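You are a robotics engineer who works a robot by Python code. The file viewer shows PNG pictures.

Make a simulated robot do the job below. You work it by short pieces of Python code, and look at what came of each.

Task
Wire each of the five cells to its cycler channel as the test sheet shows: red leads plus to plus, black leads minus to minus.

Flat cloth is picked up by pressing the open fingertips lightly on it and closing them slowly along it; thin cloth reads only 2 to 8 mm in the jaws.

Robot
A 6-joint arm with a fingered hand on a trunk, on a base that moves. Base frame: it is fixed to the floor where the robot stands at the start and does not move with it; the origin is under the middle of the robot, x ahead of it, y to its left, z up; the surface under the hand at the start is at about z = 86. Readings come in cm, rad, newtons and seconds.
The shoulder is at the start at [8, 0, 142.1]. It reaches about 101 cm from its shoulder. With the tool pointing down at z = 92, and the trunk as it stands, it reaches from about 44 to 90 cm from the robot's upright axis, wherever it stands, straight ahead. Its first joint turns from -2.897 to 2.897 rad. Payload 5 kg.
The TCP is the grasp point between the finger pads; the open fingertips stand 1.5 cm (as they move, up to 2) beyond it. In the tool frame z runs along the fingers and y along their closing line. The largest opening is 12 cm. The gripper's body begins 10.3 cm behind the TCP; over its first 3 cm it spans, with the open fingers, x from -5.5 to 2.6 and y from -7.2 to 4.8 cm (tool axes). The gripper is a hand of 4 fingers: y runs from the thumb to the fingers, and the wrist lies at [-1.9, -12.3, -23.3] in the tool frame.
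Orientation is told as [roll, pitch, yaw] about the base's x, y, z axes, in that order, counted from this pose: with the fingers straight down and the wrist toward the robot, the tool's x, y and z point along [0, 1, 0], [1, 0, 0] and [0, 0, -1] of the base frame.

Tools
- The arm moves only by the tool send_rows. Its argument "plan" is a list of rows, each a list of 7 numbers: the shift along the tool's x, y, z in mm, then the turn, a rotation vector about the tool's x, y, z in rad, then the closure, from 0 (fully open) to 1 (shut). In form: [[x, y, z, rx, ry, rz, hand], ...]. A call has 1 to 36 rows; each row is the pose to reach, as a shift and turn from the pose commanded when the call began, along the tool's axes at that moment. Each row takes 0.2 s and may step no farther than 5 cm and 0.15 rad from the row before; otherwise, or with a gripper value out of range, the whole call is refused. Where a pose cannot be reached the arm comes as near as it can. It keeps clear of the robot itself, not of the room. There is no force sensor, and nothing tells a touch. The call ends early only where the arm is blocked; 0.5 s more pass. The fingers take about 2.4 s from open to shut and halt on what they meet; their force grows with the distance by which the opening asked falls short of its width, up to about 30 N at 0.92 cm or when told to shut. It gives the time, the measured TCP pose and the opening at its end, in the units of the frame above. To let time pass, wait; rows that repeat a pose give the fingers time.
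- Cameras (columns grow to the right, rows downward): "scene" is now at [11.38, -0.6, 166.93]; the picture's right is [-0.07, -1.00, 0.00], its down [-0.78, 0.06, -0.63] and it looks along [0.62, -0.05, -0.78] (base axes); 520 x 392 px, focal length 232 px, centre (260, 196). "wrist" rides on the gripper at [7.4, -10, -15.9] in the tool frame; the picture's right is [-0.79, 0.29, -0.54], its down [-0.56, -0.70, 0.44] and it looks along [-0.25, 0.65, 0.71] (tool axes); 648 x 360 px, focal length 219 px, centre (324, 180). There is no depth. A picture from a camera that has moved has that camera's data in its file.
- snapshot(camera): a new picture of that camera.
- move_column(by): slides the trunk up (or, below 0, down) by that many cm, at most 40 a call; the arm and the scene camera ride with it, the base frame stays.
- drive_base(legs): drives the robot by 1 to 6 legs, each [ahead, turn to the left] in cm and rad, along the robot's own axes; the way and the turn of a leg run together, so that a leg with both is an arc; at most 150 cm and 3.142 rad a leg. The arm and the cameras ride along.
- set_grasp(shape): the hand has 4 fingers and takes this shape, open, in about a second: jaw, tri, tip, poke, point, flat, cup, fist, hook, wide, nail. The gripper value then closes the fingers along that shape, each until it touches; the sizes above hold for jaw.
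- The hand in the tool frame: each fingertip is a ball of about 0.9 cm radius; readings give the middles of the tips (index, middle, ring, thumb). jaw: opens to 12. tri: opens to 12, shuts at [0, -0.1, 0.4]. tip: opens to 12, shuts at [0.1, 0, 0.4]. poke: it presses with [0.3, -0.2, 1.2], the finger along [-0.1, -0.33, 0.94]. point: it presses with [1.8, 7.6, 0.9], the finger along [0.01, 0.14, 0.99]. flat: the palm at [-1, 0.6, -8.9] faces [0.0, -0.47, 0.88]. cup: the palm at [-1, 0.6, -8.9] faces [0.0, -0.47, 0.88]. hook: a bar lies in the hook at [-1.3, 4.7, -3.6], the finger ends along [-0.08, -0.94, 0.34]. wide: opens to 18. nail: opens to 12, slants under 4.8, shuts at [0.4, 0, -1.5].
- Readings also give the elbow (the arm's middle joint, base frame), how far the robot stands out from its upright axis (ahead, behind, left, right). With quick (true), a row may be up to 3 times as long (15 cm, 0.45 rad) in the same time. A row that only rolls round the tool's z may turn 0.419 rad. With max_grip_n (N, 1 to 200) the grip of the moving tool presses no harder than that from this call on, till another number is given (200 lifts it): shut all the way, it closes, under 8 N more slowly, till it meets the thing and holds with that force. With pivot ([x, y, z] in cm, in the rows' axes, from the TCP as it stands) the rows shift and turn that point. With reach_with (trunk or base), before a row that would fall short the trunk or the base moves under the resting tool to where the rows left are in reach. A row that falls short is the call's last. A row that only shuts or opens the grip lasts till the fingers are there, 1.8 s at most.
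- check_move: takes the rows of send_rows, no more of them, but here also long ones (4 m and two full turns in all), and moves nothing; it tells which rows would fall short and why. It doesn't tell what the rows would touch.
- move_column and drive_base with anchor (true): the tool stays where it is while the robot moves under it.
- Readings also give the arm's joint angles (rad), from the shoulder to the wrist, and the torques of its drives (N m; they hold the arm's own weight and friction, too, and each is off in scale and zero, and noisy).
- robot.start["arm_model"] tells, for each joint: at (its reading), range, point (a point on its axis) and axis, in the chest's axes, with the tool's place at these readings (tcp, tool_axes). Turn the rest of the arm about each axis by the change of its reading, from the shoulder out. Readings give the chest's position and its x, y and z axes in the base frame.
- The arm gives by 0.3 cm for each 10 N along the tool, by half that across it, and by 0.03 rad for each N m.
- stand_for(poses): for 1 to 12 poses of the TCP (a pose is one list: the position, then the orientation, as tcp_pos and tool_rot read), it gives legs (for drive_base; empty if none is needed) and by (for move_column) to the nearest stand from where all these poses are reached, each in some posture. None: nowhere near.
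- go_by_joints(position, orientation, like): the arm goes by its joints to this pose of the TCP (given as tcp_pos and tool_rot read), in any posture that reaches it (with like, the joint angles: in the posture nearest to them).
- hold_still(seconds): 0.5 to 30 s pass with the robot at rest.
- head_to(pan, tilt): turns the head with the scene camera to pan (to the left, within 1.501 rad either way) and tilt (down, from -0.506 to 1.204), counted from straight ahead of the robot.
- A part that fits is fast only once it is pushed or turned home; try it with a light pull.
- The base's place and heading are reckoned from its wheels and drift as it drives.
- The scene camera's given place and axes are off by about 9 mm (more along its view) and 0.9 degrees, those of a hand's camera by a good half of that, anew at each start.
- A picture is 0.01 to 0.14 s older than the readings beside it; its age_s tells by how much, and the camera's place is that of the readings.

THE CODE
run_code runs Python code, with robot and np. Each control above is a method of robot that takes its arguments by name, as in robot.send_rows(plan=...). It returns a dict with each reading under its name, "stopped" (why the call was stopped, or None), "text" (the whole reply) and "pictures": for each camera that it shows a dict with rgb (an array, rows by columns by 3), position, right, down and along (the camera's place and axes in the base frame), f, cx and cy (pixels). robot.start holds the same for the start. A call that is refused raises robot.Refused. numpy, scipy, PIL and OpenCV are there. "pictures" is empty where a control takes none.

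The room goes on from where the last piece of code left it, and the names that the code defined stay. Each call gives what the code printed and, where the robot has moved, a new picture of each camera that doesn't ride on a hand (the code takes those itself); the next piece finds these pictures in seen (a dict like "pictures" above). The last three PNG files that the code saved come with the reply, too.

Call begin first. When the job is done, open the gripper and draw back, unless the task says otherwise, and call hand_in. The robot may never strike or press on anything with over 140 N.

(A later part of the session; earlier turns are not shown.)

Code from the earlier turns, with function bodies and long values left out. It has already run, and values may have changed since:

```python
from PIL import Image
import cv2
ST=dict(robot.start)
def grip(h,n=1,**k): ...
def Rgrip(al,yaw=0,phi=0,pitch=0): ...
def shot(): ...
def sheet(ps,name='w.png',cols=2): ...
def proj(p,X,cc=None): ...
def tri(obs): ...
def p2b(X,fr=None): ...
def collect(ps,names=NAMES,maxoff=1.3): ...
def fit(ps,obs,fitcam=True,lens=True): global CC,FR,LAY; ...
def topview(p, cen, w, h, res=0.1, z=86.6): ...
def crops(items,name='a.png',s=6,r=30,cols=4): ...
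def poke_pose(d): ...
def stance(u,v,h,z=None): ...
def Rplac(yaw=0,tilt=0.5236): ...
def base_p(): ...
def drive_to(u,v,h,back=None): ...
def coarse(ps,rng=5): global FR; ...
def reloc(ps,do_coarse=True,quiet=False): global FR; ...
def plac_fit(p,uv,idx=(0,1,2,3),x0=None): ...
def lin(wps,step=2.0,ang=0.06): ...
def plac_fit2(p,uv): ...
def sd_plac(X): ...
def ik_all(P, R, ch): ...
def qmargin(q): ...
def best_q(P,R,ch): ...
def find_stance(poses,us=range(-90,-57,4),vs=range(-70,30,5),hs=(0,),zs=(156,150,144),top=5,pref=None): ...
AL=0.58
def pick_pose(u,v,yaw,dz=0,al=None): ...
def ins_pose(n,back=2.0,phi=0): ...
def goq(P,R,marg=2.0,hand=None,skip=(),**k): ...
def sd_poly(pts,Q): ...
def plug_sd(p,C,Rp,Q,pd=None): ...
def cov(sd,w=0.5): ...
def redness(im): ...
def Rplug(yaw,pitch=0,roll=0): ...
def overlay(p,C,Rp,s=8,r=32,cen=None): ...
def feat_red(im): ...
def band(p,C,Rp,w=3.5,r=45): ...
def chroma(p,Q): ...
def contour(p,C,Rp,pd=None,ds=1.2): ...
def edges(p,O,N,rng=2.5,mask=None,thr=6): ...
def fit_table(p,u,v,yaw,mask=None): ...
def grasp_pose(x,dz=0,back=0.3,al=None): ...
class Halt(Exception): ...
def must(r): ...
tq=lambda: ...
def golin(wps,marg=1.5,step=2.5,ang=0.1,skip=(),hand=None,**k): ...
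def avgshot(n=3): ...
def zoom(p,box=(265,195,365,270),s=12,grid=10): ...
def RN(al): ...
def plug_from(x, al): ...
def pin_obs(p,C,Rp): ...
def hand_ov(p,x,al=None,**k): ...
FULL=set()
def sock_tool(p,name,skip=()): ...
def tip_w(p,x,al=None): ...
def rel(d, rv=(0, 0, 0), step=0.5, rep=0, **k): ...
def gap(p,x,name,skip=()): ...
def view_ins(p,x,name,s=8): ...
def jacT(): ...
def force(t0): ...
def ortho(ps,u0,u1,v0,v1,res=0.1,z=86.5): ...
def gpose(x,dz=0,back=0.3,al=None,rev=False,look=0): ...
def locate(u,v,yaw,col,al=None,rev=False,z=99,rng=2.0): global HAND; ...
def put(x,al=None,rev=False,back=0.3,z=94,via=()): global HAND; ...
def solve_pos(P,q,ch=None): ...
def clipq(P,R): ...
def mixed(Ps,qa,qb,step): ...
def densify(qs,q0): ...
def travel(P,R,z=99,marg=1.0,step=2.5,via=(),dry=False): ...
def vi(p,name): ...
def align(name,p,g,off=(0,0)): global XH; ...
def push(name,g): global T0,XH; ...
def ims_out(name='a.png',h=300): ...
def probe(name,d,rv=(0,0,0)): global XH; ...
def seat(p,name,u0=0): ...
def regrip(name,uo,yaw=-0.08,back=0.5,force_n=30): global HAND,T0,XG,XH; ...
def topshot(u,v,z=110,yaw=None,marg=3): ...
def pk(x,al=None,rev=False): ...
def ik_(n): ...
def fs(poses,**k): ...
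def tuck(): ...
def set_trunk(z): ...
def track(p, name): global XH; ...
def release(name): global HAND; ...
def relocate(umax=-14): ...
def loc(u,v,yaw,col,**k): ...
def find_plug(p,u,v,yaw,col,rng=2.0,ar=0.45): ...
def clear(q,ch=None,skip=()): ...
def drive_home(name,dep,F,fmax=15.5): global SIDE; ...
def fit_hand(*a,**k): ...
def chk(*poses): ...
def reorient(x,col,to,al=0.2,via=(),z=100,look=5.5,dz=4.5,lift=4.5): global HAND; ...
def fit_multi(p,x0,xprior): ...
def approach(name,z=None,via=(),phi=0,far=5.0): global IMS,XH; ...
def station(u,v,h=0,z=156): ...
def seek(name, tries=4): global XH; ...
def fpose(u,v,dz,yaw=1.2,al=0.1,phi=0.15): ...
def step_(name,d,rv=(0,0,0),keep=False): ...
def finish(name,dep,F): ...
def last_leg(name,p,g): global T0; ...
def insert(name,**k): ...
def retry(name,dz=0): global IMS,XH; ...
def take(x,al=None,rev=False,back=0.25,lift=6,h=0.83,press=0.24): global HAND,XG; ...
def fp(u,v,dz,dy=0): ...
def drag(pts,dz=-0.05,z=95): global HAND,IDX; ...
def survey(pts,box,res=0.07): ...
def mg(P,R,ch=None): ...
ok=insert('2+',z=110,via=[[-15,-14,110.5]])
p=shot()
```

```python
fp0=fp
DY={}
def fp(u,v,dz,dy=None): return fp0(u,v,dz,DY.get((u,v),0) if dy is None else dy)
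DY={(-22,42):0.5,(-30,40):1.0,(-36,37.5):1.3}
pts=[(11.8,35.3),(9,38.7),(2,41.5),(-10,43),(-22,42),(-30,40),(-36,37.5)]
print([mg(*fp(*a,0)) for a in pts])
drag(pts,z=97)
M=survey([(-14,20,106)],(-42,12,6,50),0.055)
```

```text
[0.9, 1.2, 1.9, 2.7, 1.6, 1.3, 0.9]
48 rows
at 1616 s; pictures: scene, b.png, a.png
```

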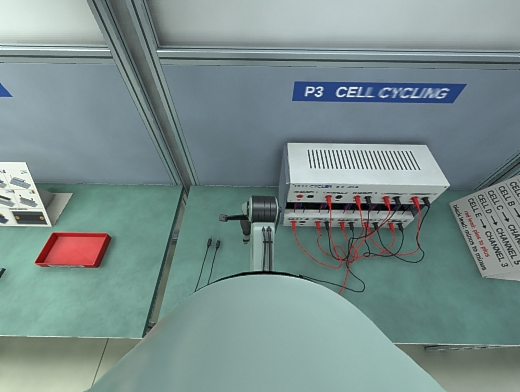

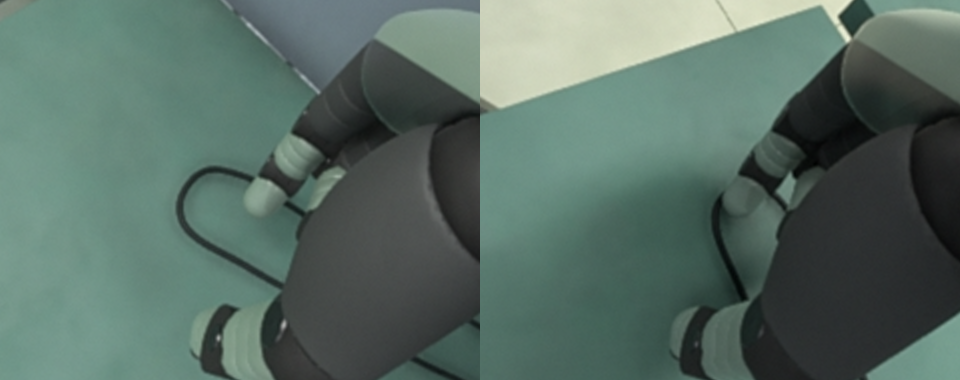

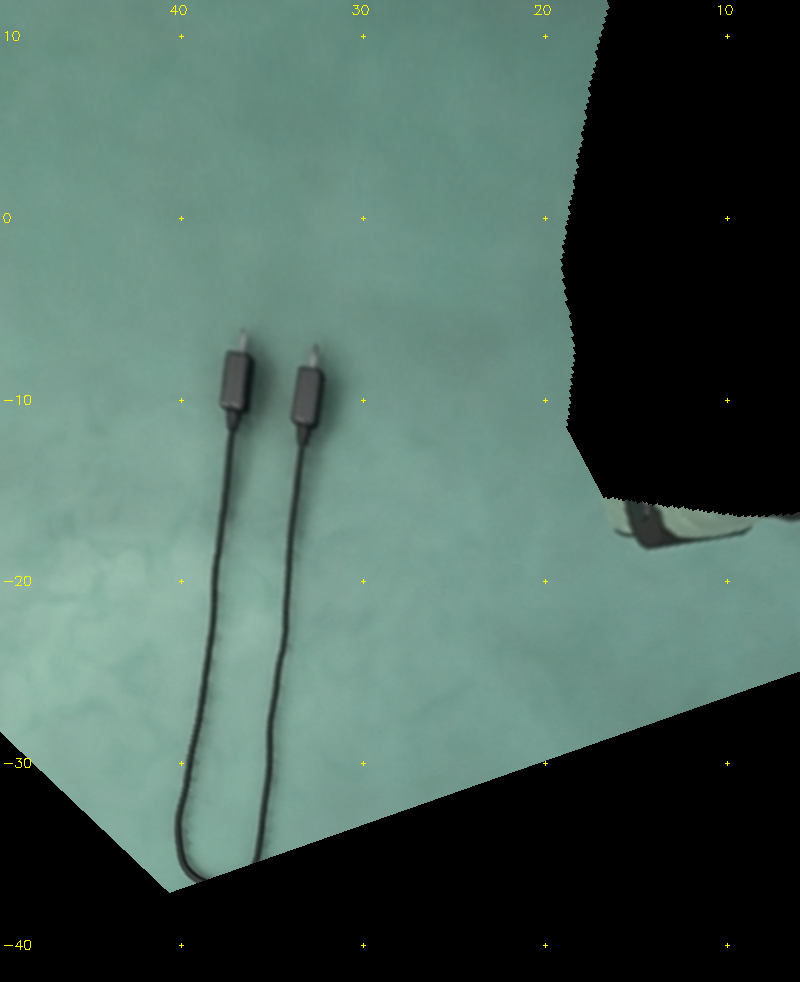

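```python
DY={}
x=np.array([-9.9,33.0,-0.12]); chk(*(pk(x)+ik_('A-')+ik_('2-')))
x=loc(*x,'k',z=99,rng=1.3); p=take(x)
```

```text
(array([-0.8 ,  0.22,  1.12, -0.79, -1.64,  2.77]), np.float64(0.93), {})
(array([-0.9 ,  0.11,  1.41, -0.79, -1.83,  2.71]), np.float64(0.71), {})
(array([ 0.17,  0.02,  1.46, -0.7 , -0.95,  1.88]), np.float64(2.16), {'cycler': (0.9, 'tip'), 'leads': (2.4, 'hand')})
(array([ 0.2 , -0.15,  1.64, -0.68, -0.93,  1.84]), np.float64(0.79), {'leads': (5.8, 'fing')})
(array([ 0.43,  0.14,  1.9 , -0.4 , -1.3 ,  1.31]), np.float64(2.85), {'cycler': (0.9, 'tip'), 'leads': (2.2, 'fing')})
(array([ 0.51, -0.01,  2.08, -0.34, -1.3 ,  1.23]), np.float64(1.81), {'leads': (4.0, 'tip')})
plug [-10.03  32.99  -0.13] score 1.07 edges 49 0.22
gap 0.61 0.71 XG [ 0.7   0.17 -0.59] zraw -0.68 [0.14, 1.35, 0.51] [0.17, -1.32, 0.26]
at 1631 s; pictures: scene, c.png, b.png
```

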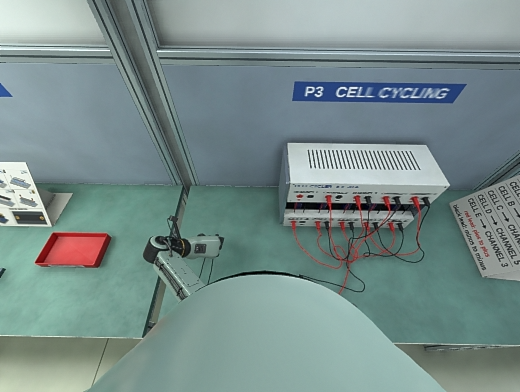

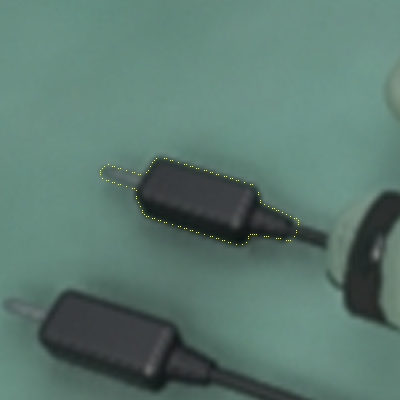

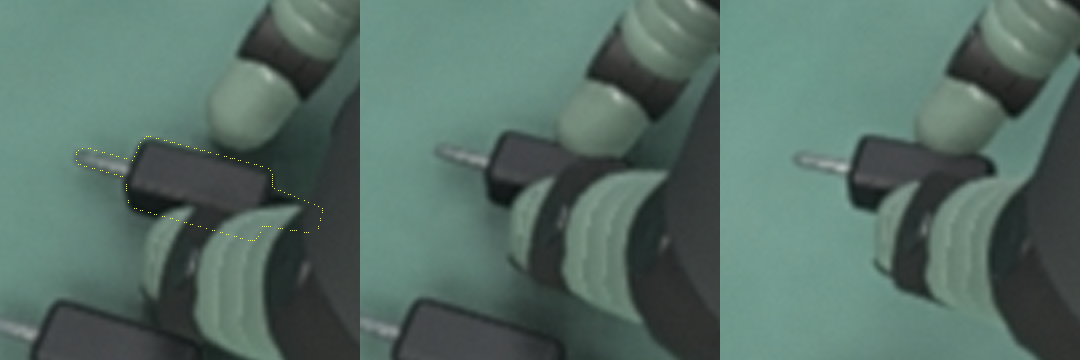

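```python
ok=insert('A-',z=95,via=[[-11,10,95.5]]); print(ok)
if ok: rel([-3,2,8],step=2.5)
```

```text
inhand [ 0.53 -0.17 -0.49 -0.02 -0.01  0.05] 30.0
far [ 5.15  0.42 -0.34] ['A-']
  inhand [ 0.729 -0.269 -0.51  -0.011  0.014  0.029] nE 18 9 rms 0.66 yaw_f -0.042 mid [ 0.453  0.005 -0.235]
near [ 1.25 -0.05  0.09] ['A-']
last [0.41 0.14 0.  ] [ 0.78 -0.23 -0.49 -0.02 -0.    0.03]
  d [0.81, 0.0, 0.0] depth 0.24 [-0.  0.] tcp [-3.37 -3.86 90.73] F [1. 2. 1.] yp [-0.01 -0.01] gap 0.58 
  d [0.25, 0.0, 0.0] depth 0.57 [-0.15 -0.11] tcp [-3.17 -3.61 90.81] F [1. 3. 1.] yp [-0.02 -0.01] gap 0.57 
  d [0.4, 0.0, -0.02] depth 0.61 [-0.08  0.08] tcp [-2.9  -3.85 90.66] F [6. 2. 0.] yp [-0.01 -0.01] gap 0.57 
  d [0.4, 0.09, -0.07] depth 0.93 [-0.01  0.02] tcp [-2.64 -3.78 90.65] F [ 9.  3. -1.] yp [-0.01 -0.02] gap 0.58 
  d [0.4, 0.09, -0.07] depth 1.54 [0.06 0.01] tcp [-2.4  -3.75 90.59] F [10.  4. -3.] yp [-0.02 -0.03] gap 0.62 
  d [0.4, 0.0, -0.02] depth 1.45 [-0.14 -0.03] tcp [-2.24 -3.66 90.72] F [14.  5. -2.] yp [ 0.   -0.02] gap 0.6 
  d [0.4, 0.0, -0.02] depth 1.52 [-0.11 -0.11] tcp [-1.99 -3.74 90.77] F [19.  4. -3.] yp [ 0.04 -0.03] gap 0.63 
SEAT A- [-0.17  0.01  0.   -0.    0.    0.15] 34
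-0.1681749426843222
at 1656 s; pictures: scene, a.png
```

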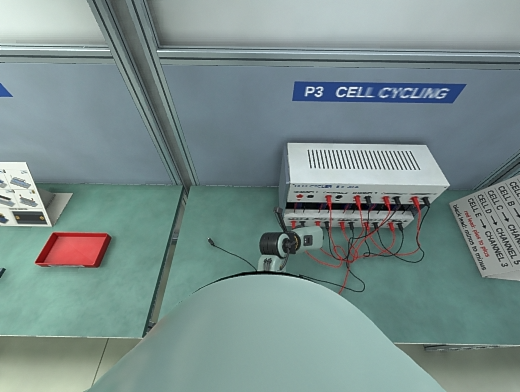

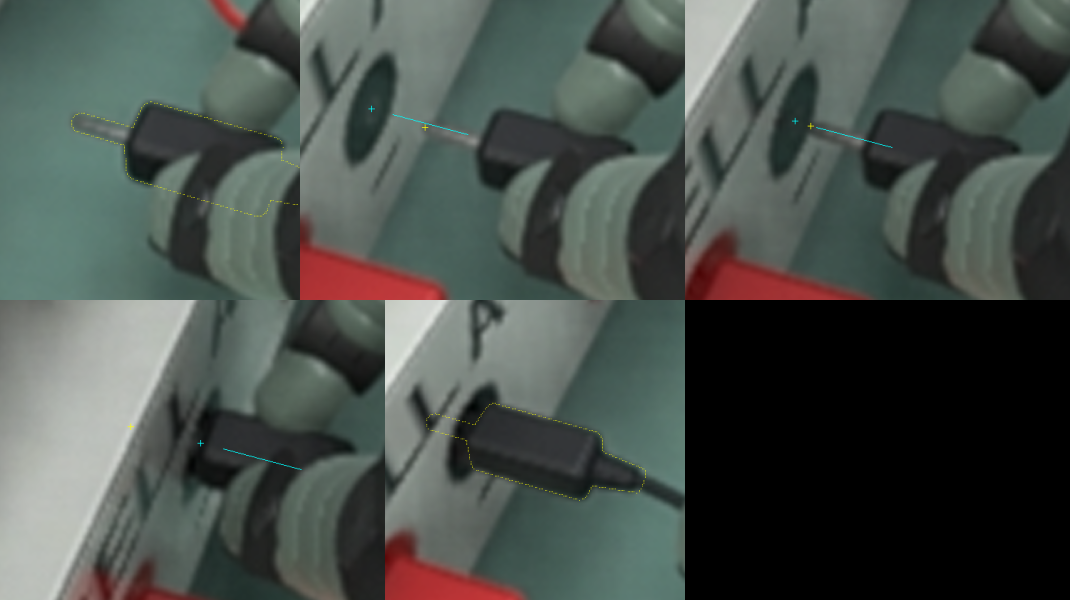

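```python
travel(p2b([-15,8,104]),Rgrip(0.3,0.9,0.1),z=102,step=3)
M=survey([(-14,26,103)],(-36,6,6,50),0.05)
```

```text
at 1663 s; pictures: scene, a.png
```

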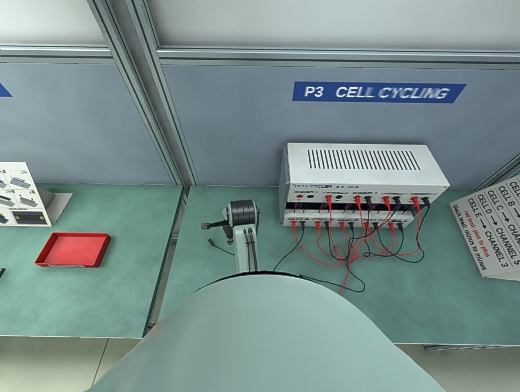

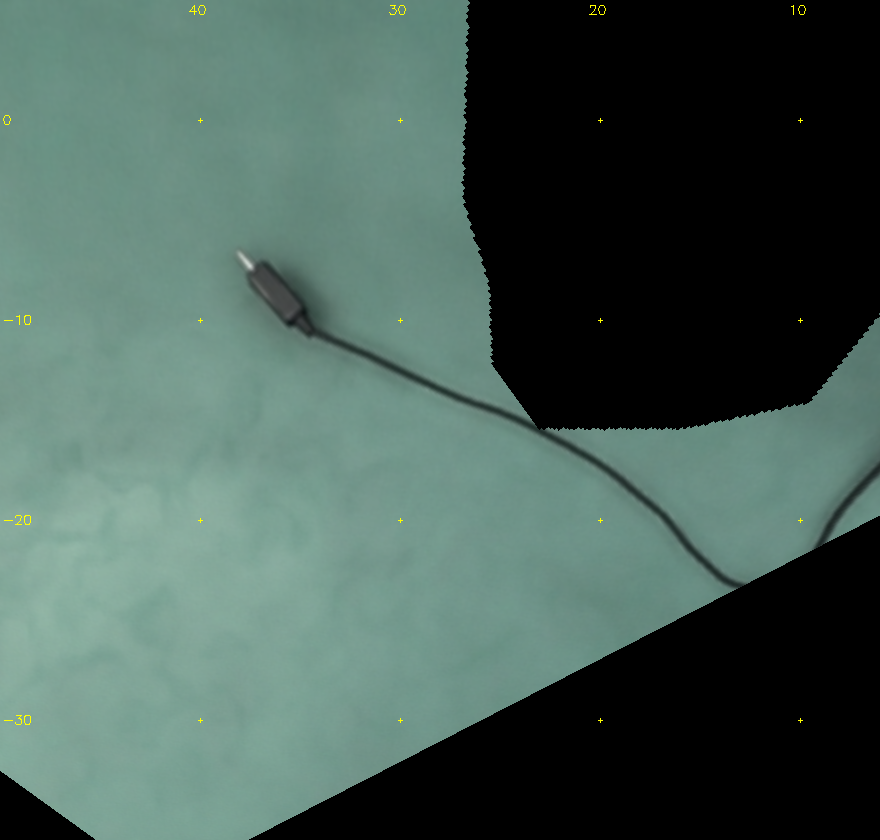

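```python
x=np.array([-8.7,36.1,0.72]); chk(*pk(x))
x=loc(*x,'k',z=98); p=take(x)
ok=insert('2-',z=109,via=[[-11,12,110],[-13,-13,110.5]]); print(ok)
if ok: rel([-9,0,2],step=2.5)
```

```text
(array([-0.67, -0.07,  1.49, -0.78, -0.97,  2.04]), np.float64(1.33), {})
(array([-0.66, -0.22,  1.76, -0.73, -1.06,  1.93]), np.float64(0.37), {})
plug [-8.99 36.29  0.73] score 1.21 edges 49 0.16
gap 0.73 0.87 XG [ 0.45 -0.02 -0.61] zraw -0.71 [0.33, 1.16, 0.49] [0.01, -1.48, 0.3]
  inhand [ 0.51  0.12 -0.55  0.06  0.    0.05] 28.3
far [ 5.07 -0.18 -0.12] ['2-']
  inhand [ 0.445  0.147 -0.572  0.063  0.014  0.001] nE 17 0 rms 0.18 yaw_f 0.083 mid [ 0.435  0.155 -0.199]
near [ 1.24 -0.04  0.03] ['2-']
last [ 0.55 -0.06 -0.01] [ 0.32  0.13 -0.57  0.06  0.01 -0.01]
  d [0.95, 0.0, 0.0] depth 0.27 [-0.07  0.02] tcp [ -2.93 -15.05 110.26] F [ 4. -1. -1.] yp [0.08 0.01] gap 0.79 
  d [0.25, 0.0, 0.0] depth 0.51 [-0.01 -0.06] tcp [ -2.73 -14.92 110.33] F [ 4. -1. -1.] yp [0.07 0.02] gap 0.79 
  d [0.4, 0.09, -0.07] depth 0.58 [ 0.03 -0.  ] tcp [ -2.56 -15.06 110.29] F [ 9. -1. -2.] yp [0.07 0.01] gap 0.79 
  d [0.4, 0.09, -0.07] depth 0.84 [-0.08  0.01] tcp [ -2.52 -14.89 110.26] F [15. -1. -5.] yp [0.06 0.01] gap 0.8 
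  d [0.1, 0.25, 0.0] depth 1.56 [ 0.14 -0.07] tcp [ -2.15 -14.67 110.21] F [10. -1. -4.] yp [-0.   -0.02] gap 0.81 
  d [0.35, -0.1, 0.0] depth 1.48 [-0.06 -0.06] tcp [ -2.05 -14.76 110.3 ] F [14. -2. -3.] yp [ 0.03 -0.  ] gap 0.81 
  d [0.35, -0.1, 0.0] depth 1.37 [-0.08 -0.01] tcp [ -1.88 -14.72 110.22] F [18. -4. -5.] yp [0.06 0.  ] gap 0.81 
SEAT 2- [-0.25 -0.    0.   -0.01 -0.    0.11] 32
CHECK THE SEAT
-0.25149778991260485
at 1704 s; pictures: scene, c.png, b.png, a.png
```

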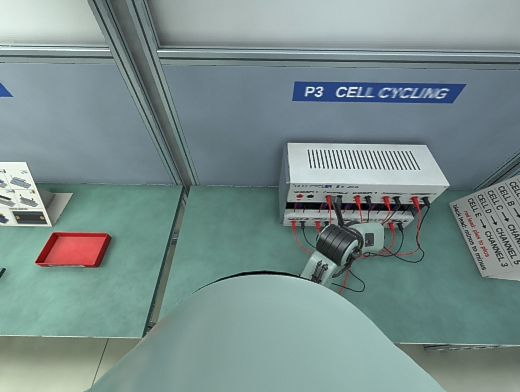

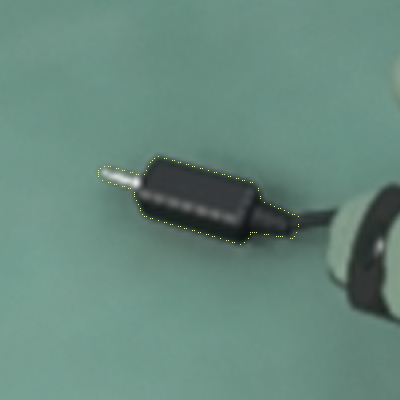

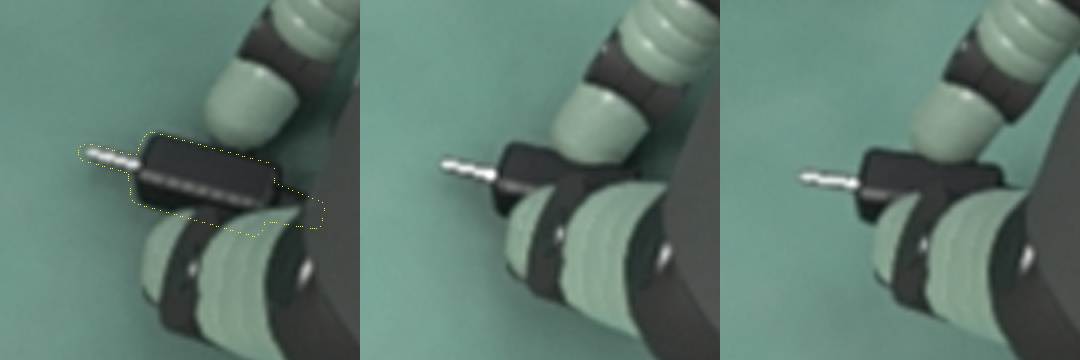

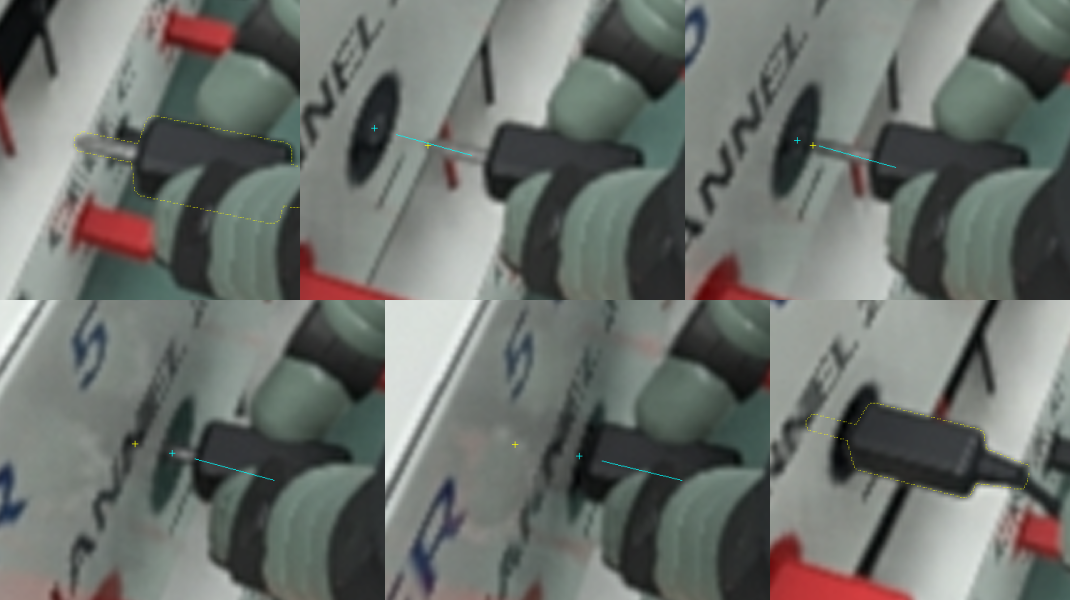

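```python
ims=[]
for P_,yaw in (([-10.5,-17,111.5],0.0),([-10.5,-13,111.5],0.0)):
    golin([(p2b(P_),Rgrip(AL,yaw))],marg=0.5); p=avgshot(3)
    for n in ('2+','2-','3+','3-'):
        r=seat(p,n)
        if r: print(P_,n,r[0].round(2),r[1]); ims.append(r[2])
sheet(ims,'a.png',3); Image.fromarray(p['rgb']).resize((1296,720),Image.LANCZOS).save('b.png')
```

```text
[-10.5, -17, 111.5] 2+ [-0.09  0.14 -0.01 -0.01 -0.01  0.01] 39
[-10.5, -17, 111.5] 2- [-0.76  0.11 -0.01  0.04  0.02  0.69] 16
[-10.5, -17, 111.5] 3+ [-0.49  0.1  -0.04  0.05  0.02 -0.19] 17
[-10.5, -17, 111.5] 3- [-0.94  0.13 -0.06 -0.01 -0.    0.02] 14
[-10.5, -13, 111.5] 2+ [-0.71 -0.02  0.    0.03  0.01 -0.15] 24
[-10.5, -13, 111.5] 2- [-0.74 -0.03  0.01  0.    0.01  0.5 ] 16
[-10.5, -13, 111.5] 3+ [-0.6  -0.03  0.01 -0.   -0.   -0.29] 18
[-10.5, -13, 111.5] 3- [-0.77  0.01 -0.   -0.08 -0.03  0.13] 13
at 1707 s; pictures: scene, a.png, b.png
```

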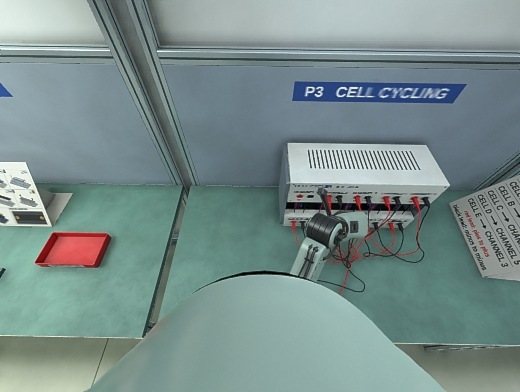

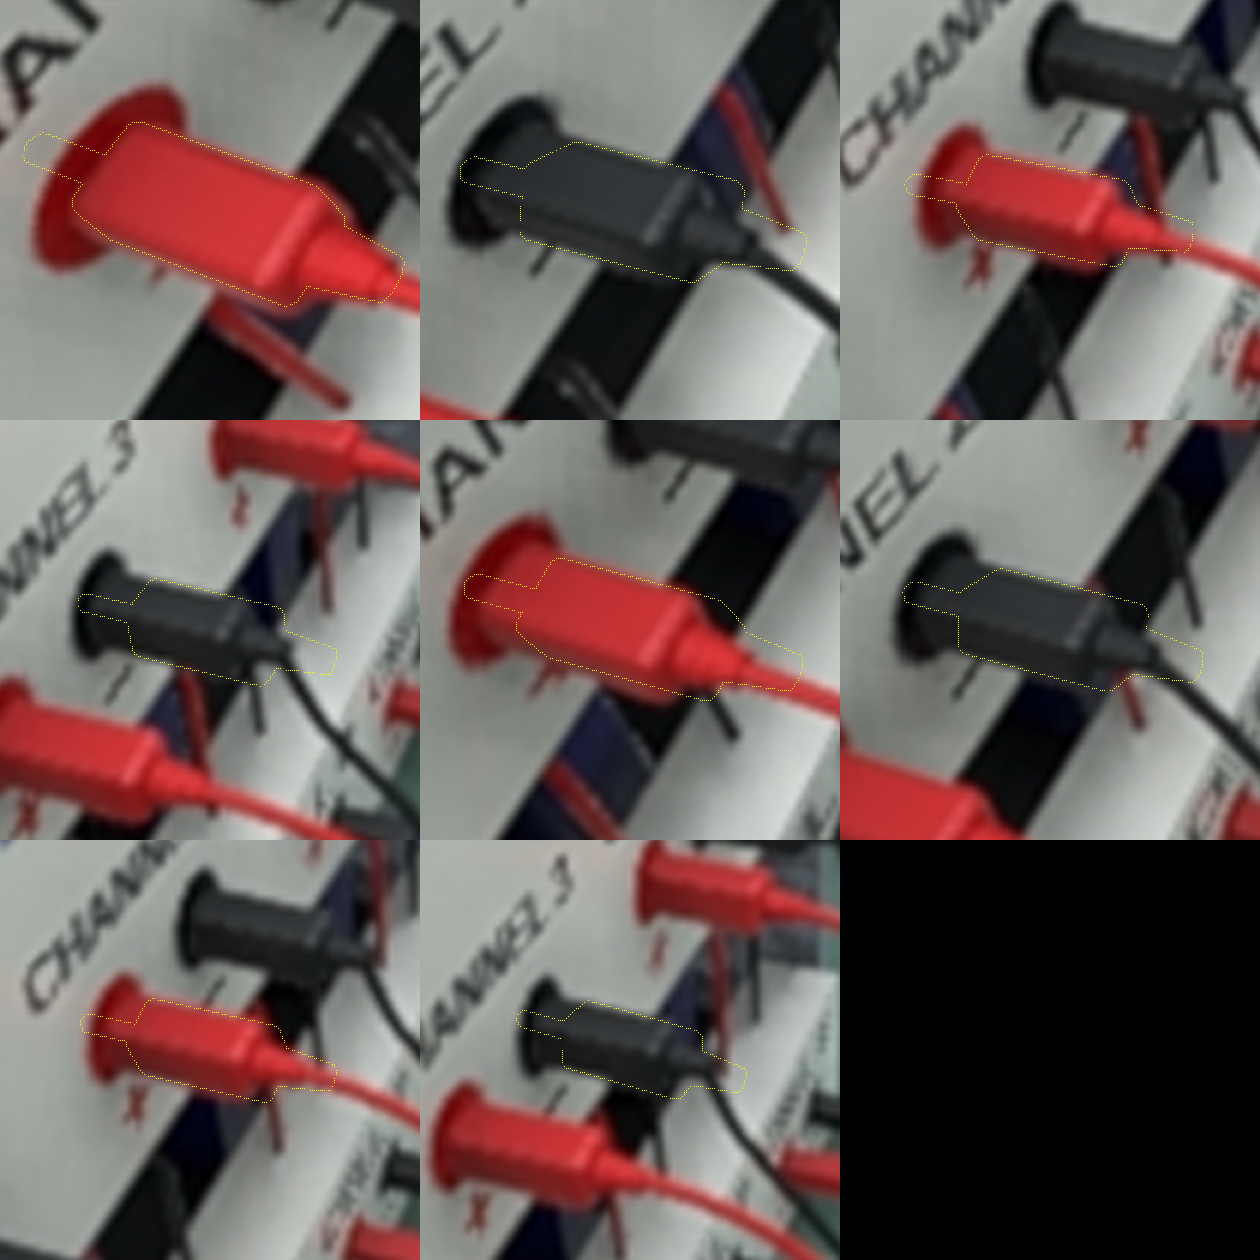

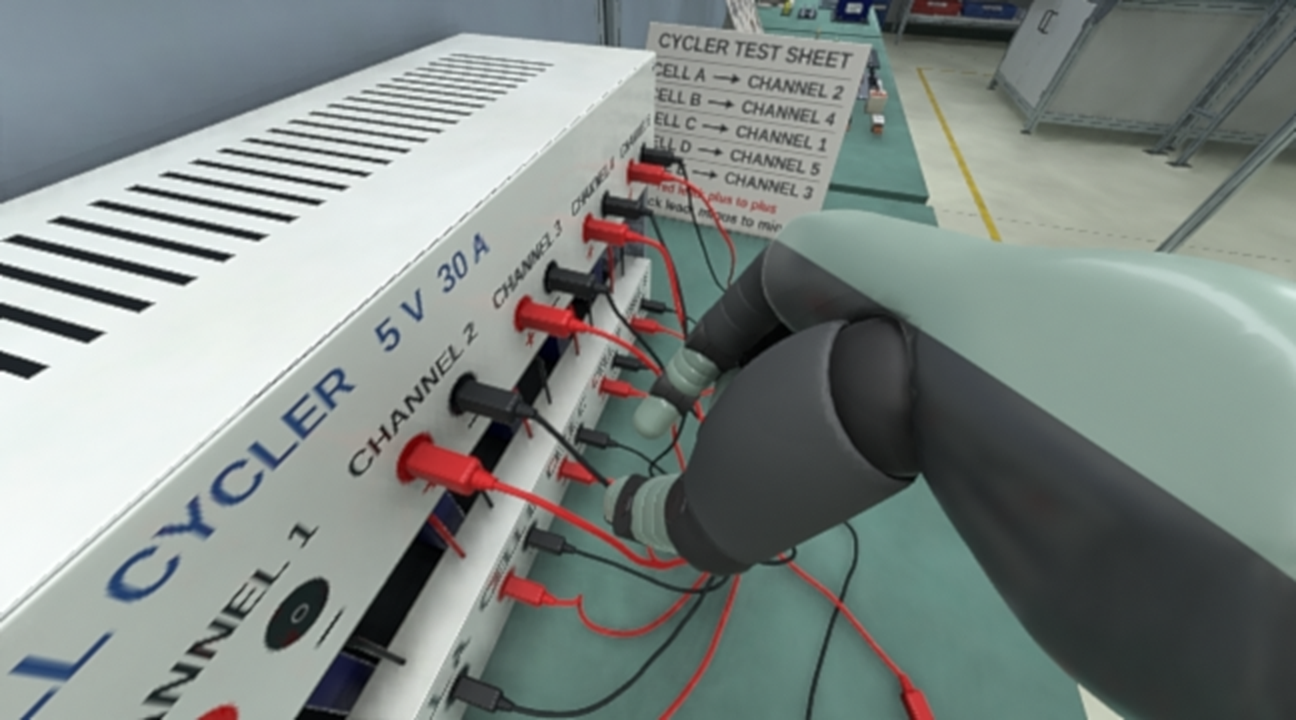

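```python
def toprect(p,z,v0,v1,u0=-6,u1=1.5,res=0.025):
    Rp=Rplug(0); W=int((v1-v0)/res); H=int((u1-u0)/res)
    V,U=np.meshgrid(v1-np.arange(W)*res,u1-np.arange(H)*res)
    X=p2b([0,0,z])+U[...,None]*Rp[:,0]+V[...,None]*Rp[:,1]
    uv=proj(p,X.reshape(-1,3)).reshape(H,W,2).astype(np.float32)
    im=cv2.remap(p['rgb'],uv[...,0],uv[...,1],cv2.INTER_CUBIC)
    im=(255*(im/255.)**0.7).astype(np.uint8)
    for u in (0,-3.15,-4.2):
        im[int((u1-u)/res),::6]=(255,255,0)
    return im
golin([(p2b([-10.5,-17,111.5]),Rgrip(AL,0))],marg=0.5); pa=avgshot(3)
sheet([toprect(q,110.29,-39,-8) for q in (p,pa)],'a.png',1)
```

```text
at 1708 s; pictures: scene, a.png
```

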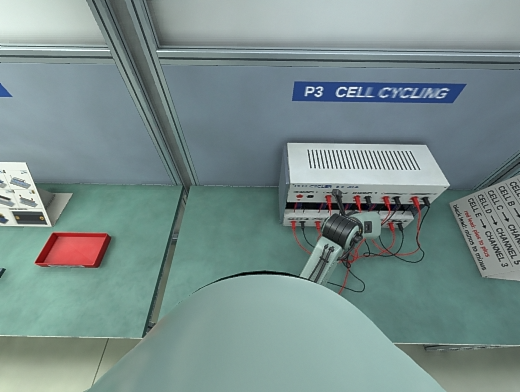

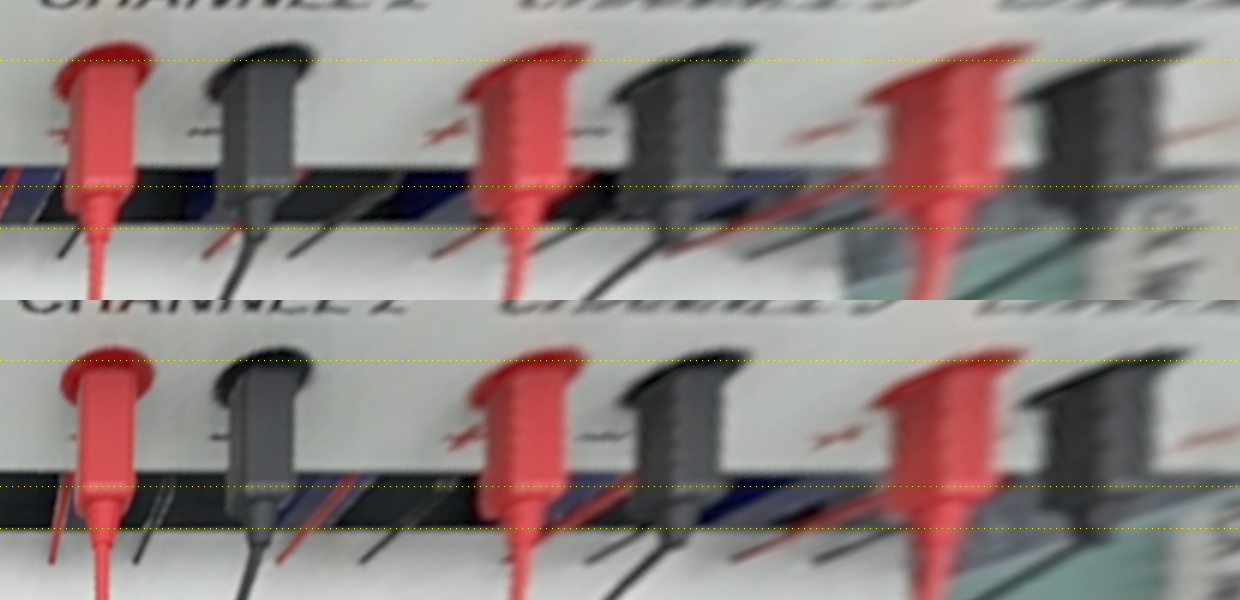

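```python
FULL.add('2-')
rel([-5,0,2],step=2.5)
travel(p2b([-22,-14,110]),Rgrip(0.2,0.9,0.2),z=110,step=3)
M=survey([(-24,-16,106),(-22,-28,110)],(-46,2,-42,20),0.055)
Image.fromarray(M[0]['rgb']).resize((1296,720),Image.LANCZOS).save('b.png')
```

```text
at 1717 s; pictures: scene, a.png, b.png
```

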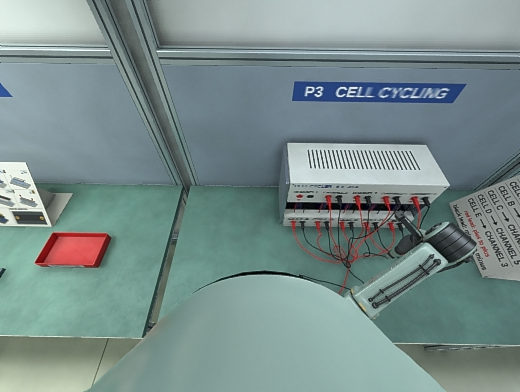

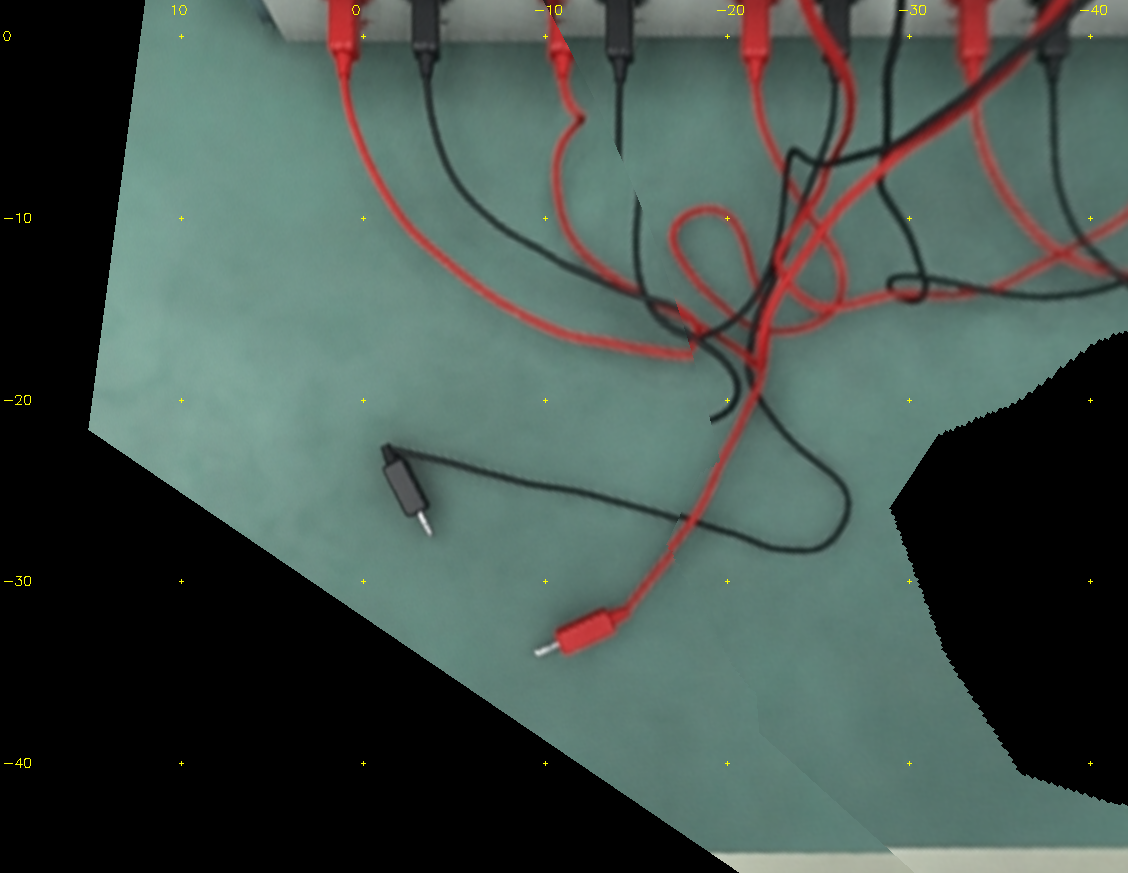

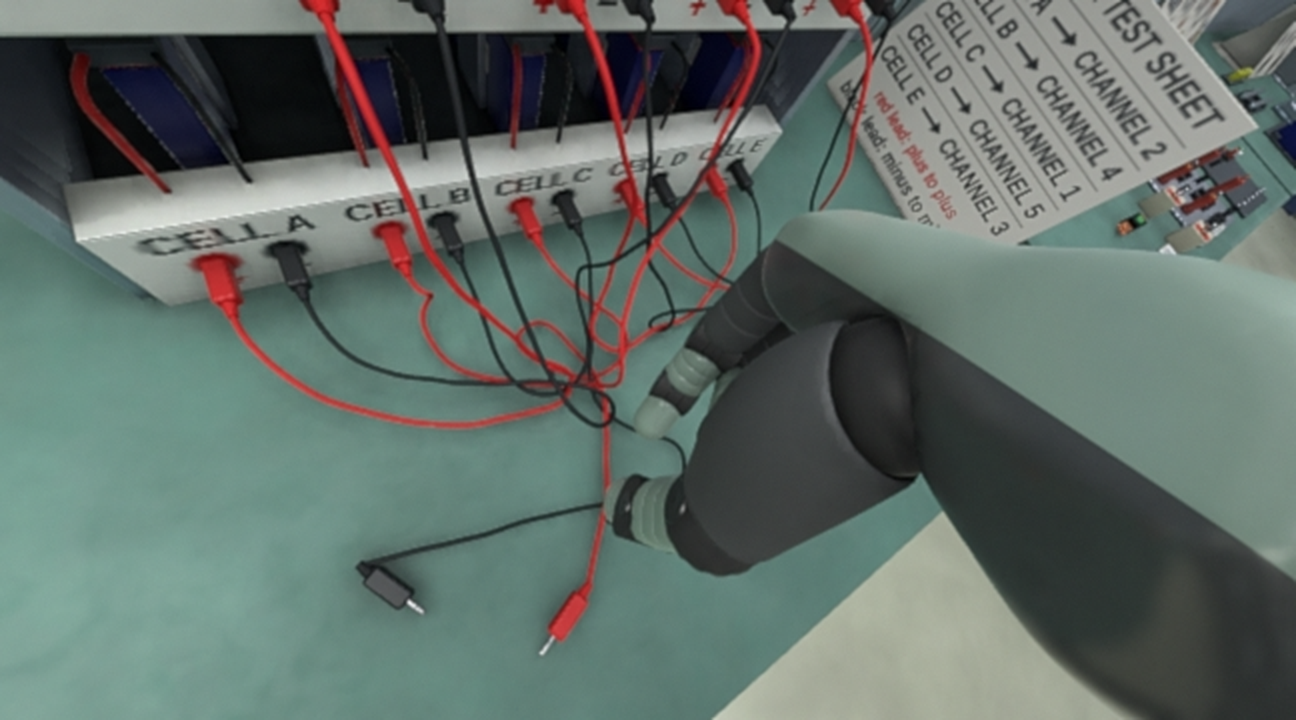

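```python
x=np.array([-32.7,-12.2,2.0]); chk(*(pk(x)+ik_('1+')+ik_('1-')))
xk=np.array([-24.8,-2.4,3.62]); chk(gpose(xk,0,0.3,0.15),gpose(xk,3,0.3,0.15))
fs(pk(x)+ik_('1+')+ik_('1-')+[gpose(xk,0,0.3,0.15),gpose(xk,3,0.3,0.15)]+pk(np.array([-25,3,1.5])),us=range(-86,-61,4),vs=range(-20,20,5))
```

```text
(array([ 1.23,  0.32,  0.99,  0.63, -1.87, -1.44]), np.float64(0.56), {})
(array([ 1.22,  0.44,  0.94,  0.65, -1.92, -1.39]), np.float64(0.35), {})
(array([ 0.06,  0.05,  2.01, -0.62, -1.47,  1.59]), np.float64(2.13), {'cycler': (0.9, 'tip')})
(array([ 0.08, -0.11,  2.19, -0.61, -1.48,  1.57]), np.float64(1.05), {})
(array([ 0.17,  0.06,  2.  , -0.56, -1.42,  1.51]), np.float64(2.35), {'cycler': (0.9, 'tip'), 'leads': (4.4, 'fing')})
(array([ 0.2 , -0.1 ,  2.18, -0.54, -1.42,  1.47]), np.float64(1.16), {'leads': (5.6, 'fing')})
(array([ 0.57,  0.25,  1.22,  0.24, -2.09, -2.5 ]), np.float64(-0.34), {'leads': (2.5, 'fore')})
(array([ 0.57,  0.24,  1.33,  0.25, -2.18, -2.47]), np.float64(-0.71), {'leads': (3.0, 'fore')})
(np.float64(0.75), -78, -20, 0, 156) [[0.3, -0.1, 1.5, 0.9, -1.3, -0.7], [-0.5, 0.7, 1.1, -0.8, -1.6, 2.2], [-0.5, 0.6, 1.2, -0.8, -1.6, 2.2], [-0.2, 0.6, 0.7, 0.6, -1.6, -1.9], [-0.3, -0.1, 1.5, 0.4, -0.6, 0.3]]
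(np.float64(0.74), -82, -20, 0, 150) [[0.3, 0.0, 1.6, 0.8, -1.4, -0.6], [-0.5, 0.8, 1.0, -0.8, -1.6, 2.2], [-0.5, 0.7, 1.1, -0.8, -1.6, 2.1], [-0.2, 0.7, 0.7, 0.6, -1.7, -1.9], [-0.2, -0.0, 1.6, 0.3, -0.8, 0.4]]
(np.float64(0.71), -78, -15, 0, 156) [[0.5, -0.0, 1.4, 0.9, -1.4, -0.8], [-0.5, 0.6, 1.2, -0.8, -1.6, 2.1], [-0.4, 0.6, 1.3, -0.8, -1.6, 2.1], [-0.1, 0.6, 0.7, 0.5, -1.7, -2.0], [-0.1, -0.1, 1.5, 0.5, -0.7, 0.1]]
(np.float64(0.68), -78, -10, 0, 156) [[0.6, 0.0, 1.4, 0.8, -1.5, -0.9], [-0.4, 0.5, 1.3, -0.8, -1.6, 2.1], [-0.3, 0.5, 1.4, -0.8, -1.5, 2.0], [0.0, 0.5, 0.8, 0.5, -1.7, -2.0], [0.0, -0.1, 1.5, 0.6, -0.8, -0.1]]
at 1717 s; pictures: none, as the robot has not moved
```

```python
station(-78,-12,0,156)
x=loc(-32.7,-12.2,2.0,'r',z=102); p=take(x)
```

```text
[[0, 1.0069956990834266], [-30.525684412720647, 0], [0, -1.0169423077962518]] None [-77.84 -11.97   0.  ]
coarse 17.4 [ 0.5 -0.5  0. ]
reloc n 4 rms 0.05 dFR [0.479, -0.028, -0.006]
base [-78.25 -12.41   0.01]
plug [-32.36 -12.26   2.01] score 1.49 edges 49 0.21
gap 1.59 1.44 XG [ 0.59  0.17 -0.49] zraw -0.48 [0.2, 1.3, 0.39] [0.06, -1.48, 0.3]
at 1752 s; pictures: scene, c.png, b.png
```

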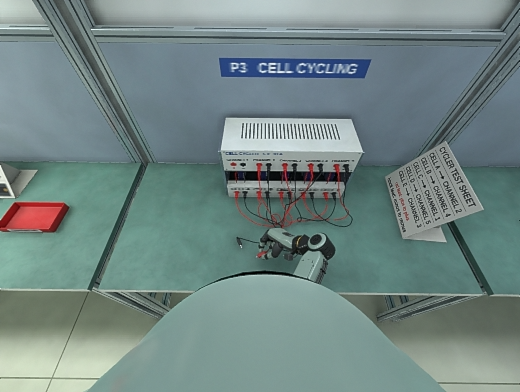

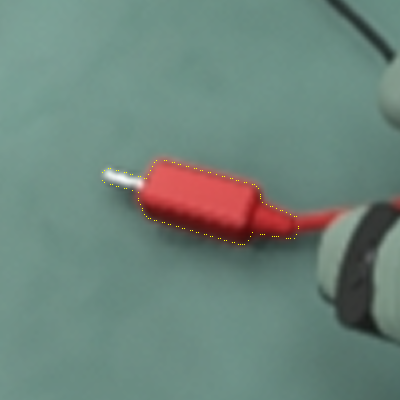

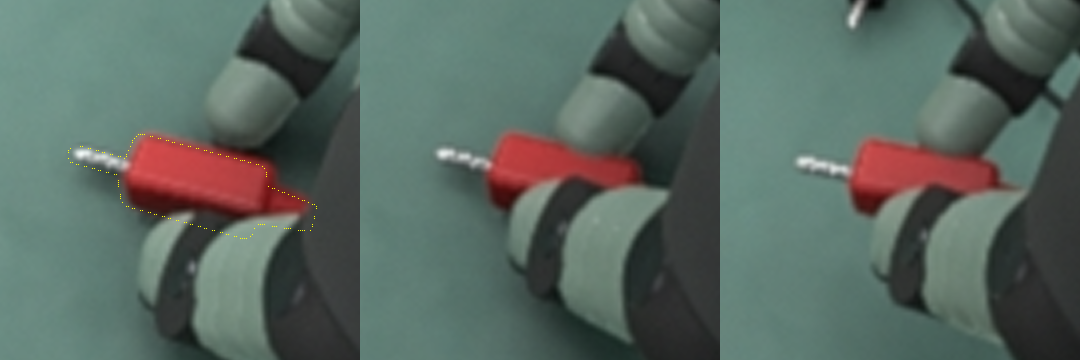

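```python
put(x,back=0.25,z=90)
x=loc(*x,'r',z=93); p=take(x,press=0.08)
```

```text
plug [-32.55 -12.33   2.01] score 1.5 edges 49 0.22
gap 1.61 1.36 XG [ 0.4   0.06 -0.51] zraw -0.52 [0.19, 1.4, 0.41] [0.32, -1.43, 0.2]
at 1766 s; pictures: scene, c.png, b.png
```

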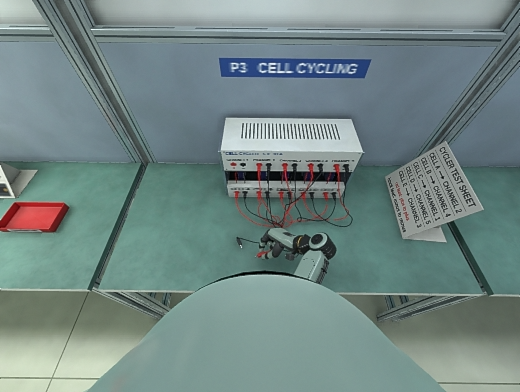

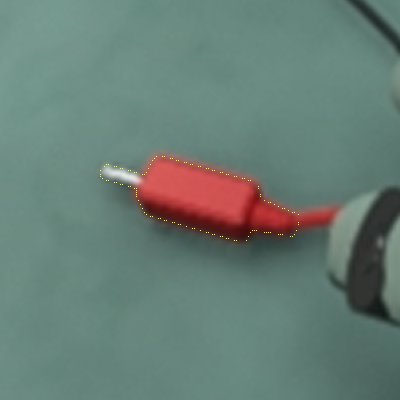

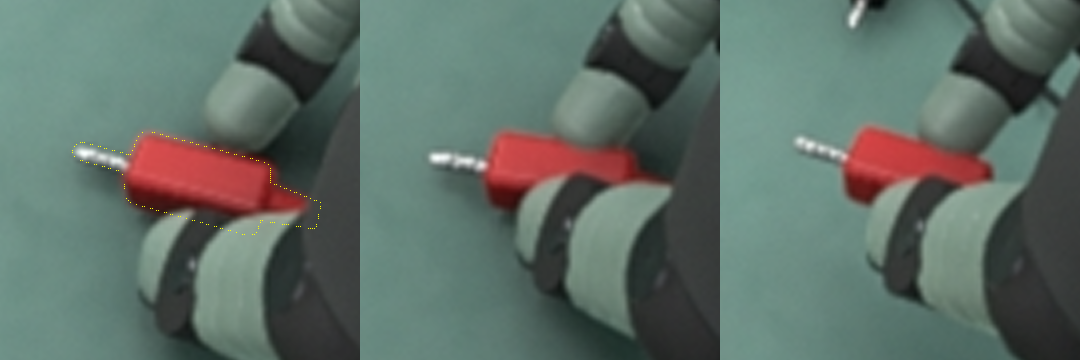

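```python
grip(1.0,4,max_grip_n=30); print('again',ST['finger_gap'])
put(x,back=0.25,z=90)
x=loc(*x,'r',z=93); p=take(x,press=-0.1)
```

```text
again 1.36
plug [-32.88 -12.24   2.18] score 1.48 edges 50 0.27
gap 0.68 0.71 XG [ 0.52  0.11 -0.6 ] zraw -0.71 [0.16, 1.21, 0.48] [0.12, -1.53, 0.32]
at 1782 s; pictures: scene, c.png, b.png
```

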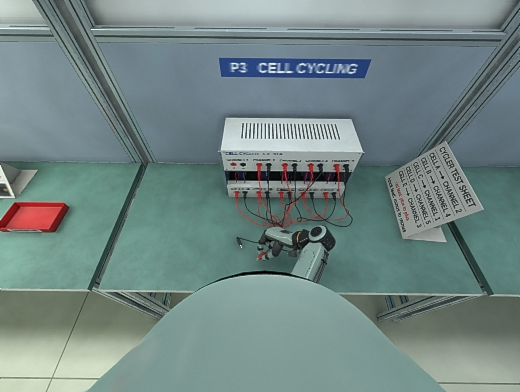

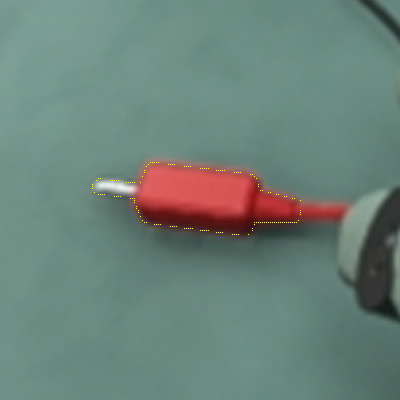

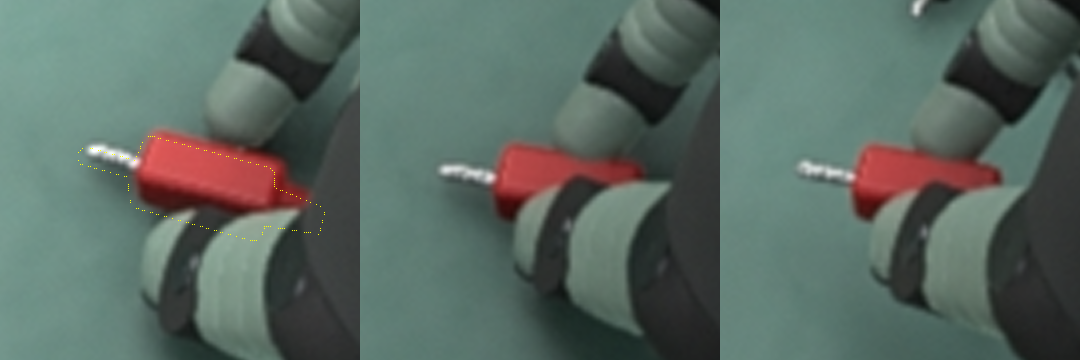

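```python
travel(p2b([-17,-1,108]),Rgrip(AL,0.7),z=100,via=[[-25,-6,103]],step=1.6)
p=shot(); Image.fromarray(p['rgb']).resize((1296,720),Image.LANCZOS).save('b.png'); print(ST['finger_gap'])
s=robot.snapshot(camera='scene')['pictures']['scene']; Image.fromarray(s['rgb'][140:280,190:400]).resize((1260,840),Image.LANCZOS).save('a.png')
```

```text
0.87
at 1790 s; pictures: scene, b.png, a.png
```

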